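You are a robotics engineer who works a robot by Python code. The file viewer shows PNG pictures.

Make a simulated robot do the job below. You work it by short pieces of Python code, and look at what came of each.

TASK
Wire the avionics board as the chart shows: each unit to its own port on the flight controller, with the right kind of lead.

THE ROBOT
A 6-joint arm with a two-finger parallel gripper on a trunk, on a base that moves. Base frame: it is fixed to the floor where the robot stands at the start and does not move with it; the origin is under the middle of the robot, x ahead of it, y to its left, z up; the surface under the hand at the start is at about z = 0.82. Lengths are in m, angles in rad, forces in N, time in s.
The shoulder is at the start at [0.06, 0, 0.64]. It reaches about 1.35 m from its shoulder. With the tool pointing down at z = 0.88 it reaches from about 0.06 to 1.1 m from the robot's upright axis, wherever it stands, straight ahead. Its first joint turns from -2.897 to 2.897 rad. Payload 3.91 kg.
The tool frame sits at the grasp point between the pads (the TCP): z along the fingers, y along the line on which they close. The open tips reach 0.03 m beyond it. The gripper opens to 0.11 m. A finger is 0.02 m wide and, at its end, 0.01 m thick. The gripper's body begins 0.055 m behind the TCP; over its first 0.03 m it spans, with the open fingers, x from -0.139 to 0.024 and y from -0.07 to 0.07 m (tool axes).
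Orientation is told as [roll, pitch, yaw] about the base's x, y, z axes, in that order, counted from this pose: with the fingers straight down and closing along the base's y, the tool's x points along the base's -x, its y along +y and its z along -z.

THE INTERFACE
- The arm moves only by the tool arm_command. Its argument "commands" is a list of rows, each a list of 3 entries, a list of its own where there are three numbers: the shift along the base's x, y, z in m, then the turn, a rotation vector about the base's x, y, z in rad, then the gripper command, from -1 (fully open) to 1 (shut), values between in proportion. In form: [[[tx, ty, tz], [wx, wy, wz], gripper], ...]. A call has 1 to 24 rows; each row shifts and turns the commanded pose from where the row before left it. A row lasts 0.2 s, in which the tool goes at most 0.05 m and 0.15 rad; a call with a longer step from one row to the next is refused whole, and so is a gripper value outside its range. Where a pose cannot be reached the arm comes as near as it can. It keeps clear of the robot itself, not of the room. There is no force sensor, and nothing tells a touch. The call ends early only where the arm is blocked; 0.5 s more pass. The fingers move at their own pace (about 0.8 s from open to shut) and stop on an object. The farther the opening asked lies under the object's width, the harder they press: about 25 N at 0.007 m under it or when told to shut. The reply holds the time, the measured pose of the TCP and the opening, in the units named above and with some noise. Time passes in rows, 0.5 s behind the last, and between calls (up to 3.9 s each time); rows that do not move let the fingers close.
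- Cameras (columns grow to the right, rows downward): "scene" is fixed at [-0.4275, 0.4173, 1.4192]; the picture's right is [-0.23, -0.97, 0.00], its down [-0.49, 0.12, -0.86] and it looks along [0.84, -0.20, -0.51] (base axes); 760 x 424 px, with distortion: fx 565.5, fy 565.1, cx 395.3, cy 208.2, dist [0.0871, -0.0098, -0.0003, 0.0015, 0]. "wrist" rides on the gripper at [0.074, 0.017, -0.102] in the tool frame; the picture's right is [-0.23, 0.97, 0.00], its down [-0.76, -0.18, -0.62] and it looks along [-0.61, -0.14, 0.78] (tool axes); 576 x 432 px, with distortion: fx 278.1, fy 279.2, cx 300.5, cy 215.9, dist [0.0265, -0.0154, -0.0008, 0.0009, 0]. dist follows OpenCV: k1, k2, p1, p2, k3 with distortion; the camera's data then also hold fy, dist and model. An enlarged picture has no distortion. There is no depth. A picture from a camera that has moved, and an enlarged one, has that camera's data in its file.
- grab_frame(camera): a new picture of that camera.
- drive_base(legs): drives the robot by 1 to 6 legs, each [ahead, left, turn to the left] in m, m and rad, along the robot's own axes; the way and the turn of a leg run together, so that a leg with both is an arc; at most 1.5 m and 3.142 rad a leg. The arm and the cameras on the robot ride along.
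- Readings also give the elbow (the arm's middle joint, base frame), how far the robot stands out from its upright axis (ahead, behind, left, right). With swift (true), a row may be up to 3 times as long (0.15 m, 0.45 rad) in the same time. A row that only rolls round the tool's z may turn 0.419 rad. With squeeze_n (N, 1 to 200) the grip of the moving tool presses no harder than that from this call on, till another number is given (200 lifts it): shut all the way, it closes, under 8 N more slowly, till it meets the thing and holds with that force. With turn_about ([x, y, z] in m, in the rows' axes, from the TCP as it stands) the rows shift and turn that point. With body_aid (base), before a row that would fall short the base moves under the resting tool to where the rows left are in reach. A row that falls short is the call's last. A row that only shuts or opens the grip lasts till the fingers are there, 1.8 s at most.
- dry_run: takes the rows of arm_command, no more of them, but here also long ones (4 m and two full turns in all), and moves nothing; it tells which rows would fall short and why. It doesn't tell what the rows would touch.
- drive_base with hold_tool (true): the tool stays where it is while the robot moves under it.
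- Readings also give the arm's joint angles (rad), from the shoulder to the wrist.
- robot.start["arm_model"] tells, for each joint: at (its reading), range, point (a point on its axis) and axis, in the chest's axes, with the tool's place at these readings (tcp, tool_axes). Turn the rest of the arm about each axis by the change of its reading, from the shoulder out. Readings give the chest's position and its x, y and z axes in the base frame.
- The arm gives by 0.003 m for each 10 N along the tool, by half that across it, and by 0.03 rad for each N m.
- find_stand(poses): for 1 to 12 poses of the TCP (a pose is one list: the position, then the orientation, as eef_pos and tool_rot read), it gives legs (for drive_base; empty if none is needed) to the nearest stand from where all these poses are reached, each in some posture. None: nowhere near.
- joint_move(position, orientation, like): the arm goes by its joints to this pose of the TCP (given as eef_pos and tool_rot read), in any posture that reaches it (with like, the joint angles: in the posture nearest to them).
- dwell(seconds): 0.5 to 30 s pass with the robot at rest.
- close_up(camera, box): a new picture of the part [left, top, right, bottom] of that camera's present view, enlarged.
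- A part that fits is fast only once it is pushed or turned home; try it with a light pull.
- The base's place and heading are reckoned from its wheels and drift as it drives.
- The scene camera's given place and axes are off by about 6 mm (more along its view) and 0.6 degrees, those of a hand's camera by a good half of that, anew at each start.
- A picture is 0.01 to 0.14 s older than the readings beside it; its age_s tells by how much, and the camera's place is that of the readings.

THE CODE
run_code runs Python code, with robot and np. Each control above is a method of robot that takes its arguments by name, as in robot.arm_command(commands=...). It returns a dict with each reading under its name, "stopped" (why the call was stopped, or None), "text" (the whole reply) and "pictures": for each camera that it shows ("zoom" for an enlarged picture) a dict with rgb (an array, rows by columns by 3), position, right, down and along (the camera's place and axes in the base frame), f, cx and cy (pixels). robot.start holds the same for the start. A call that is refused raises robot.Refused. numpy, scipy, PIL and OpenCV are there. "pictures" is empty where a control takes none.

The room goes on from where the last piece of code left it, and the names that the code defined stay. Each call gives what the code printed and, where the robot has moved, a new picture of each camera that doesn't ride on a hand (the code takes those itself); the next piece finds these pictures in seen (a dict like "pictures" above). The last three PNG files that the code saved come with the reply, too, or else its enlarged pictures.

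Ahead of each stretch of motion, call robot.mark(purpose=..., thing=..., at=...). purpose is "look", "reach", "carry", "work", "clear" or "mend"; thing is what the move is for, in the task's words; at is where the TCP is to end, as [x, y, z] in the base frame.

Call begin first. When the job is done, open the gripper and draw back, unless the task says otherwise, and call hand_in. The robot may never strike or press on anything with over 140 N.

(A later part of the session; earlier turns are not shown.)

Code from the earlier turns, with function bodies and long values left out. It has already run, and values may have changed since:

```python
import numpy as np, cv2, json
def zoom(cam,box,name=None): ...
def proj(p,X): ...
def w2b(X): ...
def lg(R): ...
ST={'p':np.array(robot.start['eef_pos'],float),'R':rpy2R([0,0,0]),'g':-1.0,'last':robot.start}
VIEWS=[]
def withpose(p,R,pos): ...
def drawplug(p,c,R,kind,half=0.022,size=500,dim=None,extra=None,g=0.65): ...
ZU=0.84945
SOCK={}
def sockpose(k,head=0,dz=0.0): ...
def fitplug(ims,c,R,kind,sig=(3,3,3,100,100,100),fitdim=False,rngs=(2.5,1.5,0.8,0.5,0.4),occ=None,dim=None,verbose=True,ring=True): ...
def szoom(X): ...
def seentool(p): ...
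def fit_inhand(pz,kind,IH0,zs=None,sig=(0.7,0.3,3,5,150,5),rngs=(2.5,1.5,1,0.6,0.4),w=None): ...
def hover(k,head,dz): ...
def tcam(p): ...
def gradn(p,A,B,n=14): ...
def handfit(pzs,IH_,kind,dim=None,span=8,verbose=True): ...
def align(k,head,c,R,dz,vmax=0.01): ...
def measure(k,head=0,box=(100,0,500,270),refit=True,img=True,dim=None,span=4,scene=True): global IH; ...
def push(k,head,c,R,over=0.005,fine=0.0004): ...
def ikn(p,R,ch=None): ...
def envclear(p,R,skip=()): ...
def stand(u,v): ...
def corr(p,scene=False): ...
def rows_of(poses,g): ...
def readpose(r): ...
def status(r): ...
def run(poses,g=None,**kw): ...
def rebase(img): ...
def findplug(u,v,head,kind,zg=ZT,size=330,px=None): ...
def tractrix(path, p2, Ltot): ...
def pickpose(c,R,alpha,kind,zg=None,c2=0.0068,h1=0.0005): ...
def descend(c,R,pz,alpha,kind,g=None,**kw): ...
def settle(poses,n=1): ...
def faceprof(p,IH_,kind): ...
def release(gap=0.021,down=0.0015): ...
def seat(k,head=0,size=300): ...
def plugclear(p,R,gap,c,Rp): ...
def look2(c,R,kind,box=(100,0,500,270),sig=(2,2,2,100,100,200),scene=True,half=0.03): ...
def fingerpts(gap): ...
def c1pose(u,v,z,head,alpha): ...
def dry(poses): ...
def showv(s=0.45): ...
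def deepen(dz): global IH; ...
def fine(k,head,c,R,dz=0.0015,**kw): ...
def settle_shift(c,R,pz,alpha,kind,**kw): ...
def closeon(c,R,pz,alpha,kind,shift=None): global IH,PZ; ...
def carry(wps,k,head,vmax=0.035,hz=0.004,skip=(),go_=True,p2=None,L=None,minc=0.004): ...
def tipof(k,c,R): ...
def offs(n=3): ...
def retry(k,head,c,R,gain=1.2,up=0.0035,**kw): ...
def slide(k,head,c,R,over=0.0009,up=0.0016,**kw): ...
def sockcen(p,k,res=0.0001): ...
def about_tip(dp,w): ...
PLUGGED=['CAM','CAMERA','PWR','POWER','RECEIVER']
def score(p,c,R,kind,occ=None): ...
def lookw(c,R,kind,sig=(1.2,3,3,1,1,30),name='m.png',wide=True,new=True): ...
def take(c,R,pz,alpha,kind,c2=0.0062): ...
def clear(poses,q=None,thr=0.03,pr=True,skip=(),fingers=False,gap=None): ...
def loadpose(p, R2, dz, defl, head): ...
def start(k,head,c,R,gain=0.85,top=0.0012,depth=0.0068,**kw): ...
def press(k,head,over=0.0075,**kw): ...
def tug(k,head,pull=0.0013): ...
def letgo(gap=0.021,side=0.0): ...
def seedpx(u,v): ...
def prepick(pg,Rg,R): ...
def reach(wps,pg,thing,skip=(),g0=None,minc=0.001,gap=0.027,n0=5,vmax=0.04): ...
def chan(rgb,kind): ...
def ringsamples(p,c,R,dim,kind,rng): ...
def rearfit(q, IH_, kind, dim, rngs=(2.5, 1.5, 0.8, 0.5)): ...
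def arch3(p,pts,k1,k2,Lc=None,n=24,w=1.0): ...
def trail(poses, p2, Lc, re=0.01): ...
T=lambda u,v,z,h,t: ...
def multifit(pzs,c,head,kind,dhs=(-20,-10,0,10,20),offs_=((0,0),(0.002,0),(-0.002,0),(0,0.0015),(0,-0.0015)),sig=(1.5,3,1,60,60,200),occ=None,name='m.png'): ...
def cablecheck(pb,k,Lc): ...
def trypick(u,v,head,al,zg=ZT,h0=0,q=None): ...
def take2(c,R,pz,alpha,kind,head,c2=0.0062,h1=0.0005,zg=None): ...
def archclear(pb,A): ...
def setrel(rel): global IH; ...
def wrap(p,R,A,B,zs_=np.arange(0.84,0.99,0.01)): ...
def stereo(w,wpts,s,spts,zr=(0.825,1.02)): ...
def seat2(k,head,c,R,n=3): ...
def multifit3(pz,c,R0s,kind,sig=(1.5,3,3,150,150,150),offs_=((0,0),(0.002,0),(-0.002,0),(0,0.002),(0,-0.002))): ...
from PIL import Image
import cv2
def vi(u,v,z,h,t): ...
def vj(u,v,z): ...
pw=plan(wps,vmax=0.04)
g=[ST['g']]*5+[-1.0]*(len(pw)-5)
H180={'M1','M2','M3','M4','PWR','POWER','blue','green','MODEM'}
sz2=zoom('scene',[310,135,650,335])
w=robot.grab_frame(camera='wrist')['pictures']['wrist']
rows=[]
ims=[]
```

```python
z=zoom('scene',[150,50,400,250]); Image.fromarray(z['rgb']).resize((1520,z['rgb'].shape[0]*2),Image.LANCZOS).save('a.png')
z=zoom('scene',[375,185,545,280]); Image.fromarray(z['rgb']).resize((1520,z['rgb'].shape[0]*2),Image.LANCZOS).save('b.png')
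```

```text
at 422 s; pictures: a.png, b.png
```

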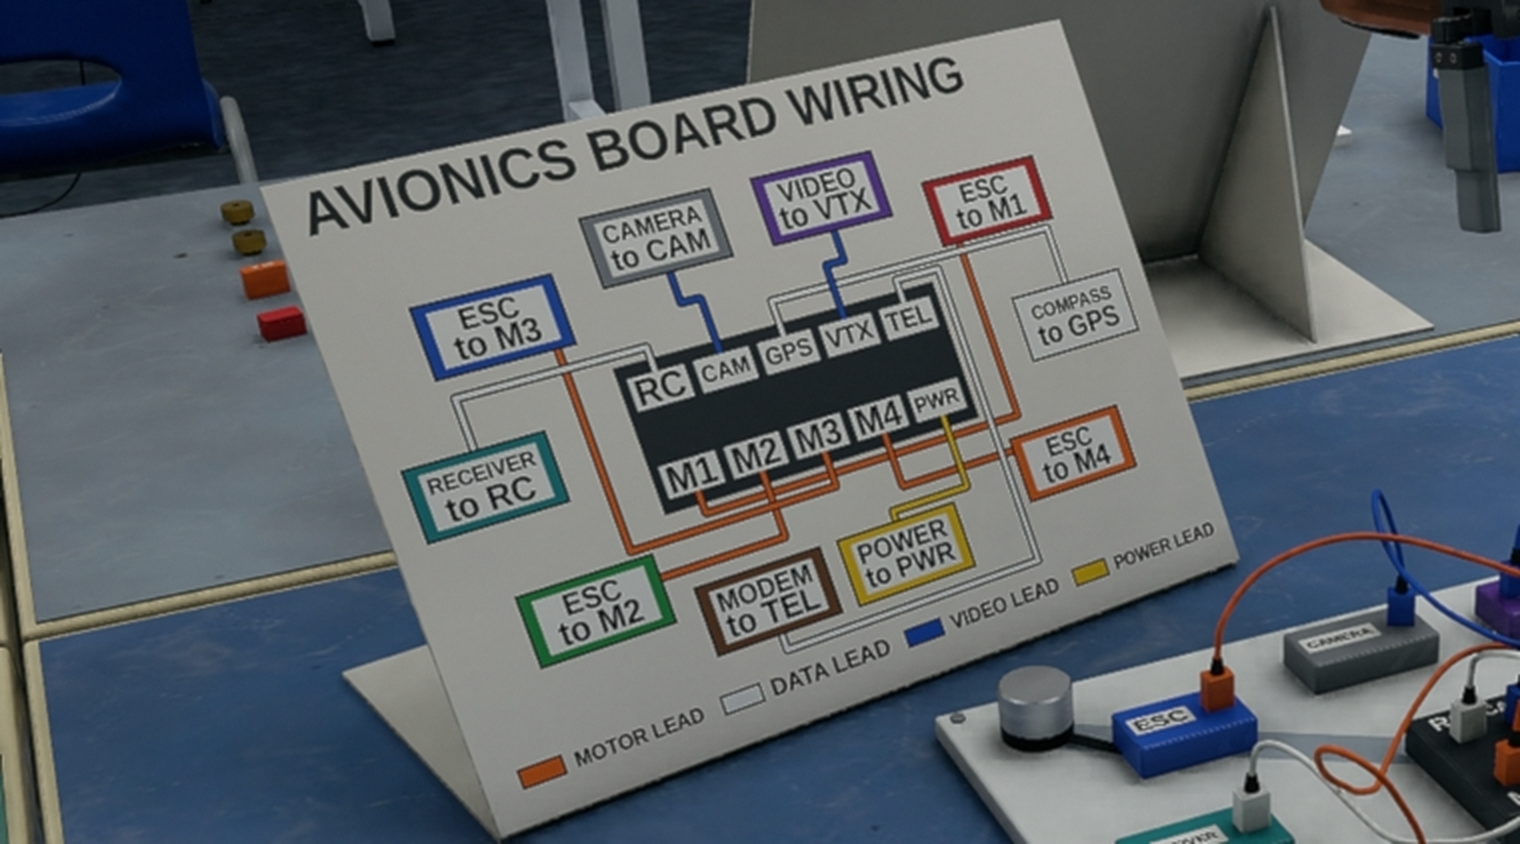

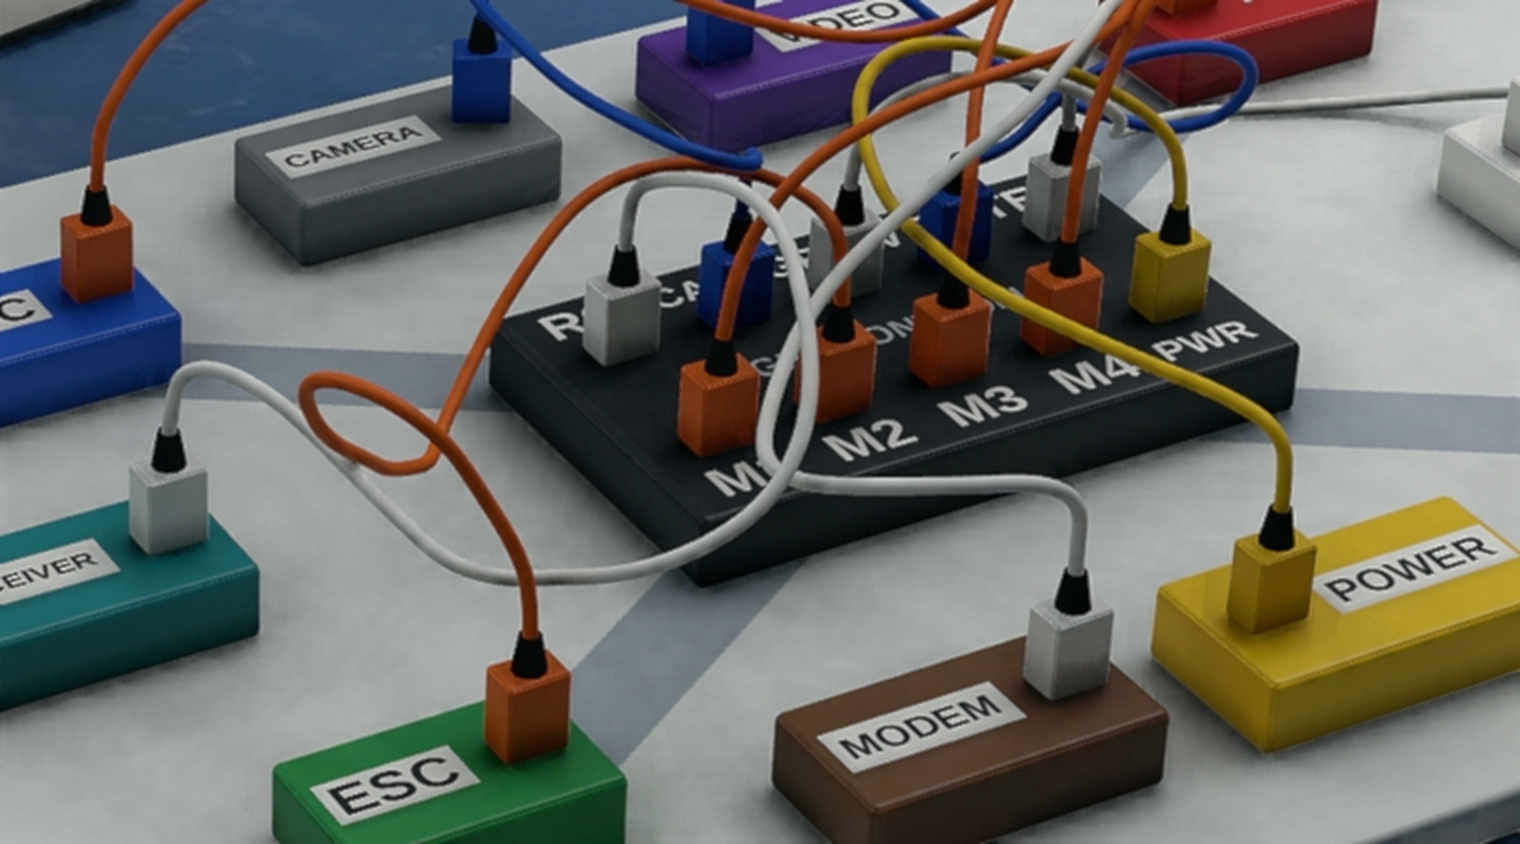

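Request:
hand_in()

```text
Handed in.
```

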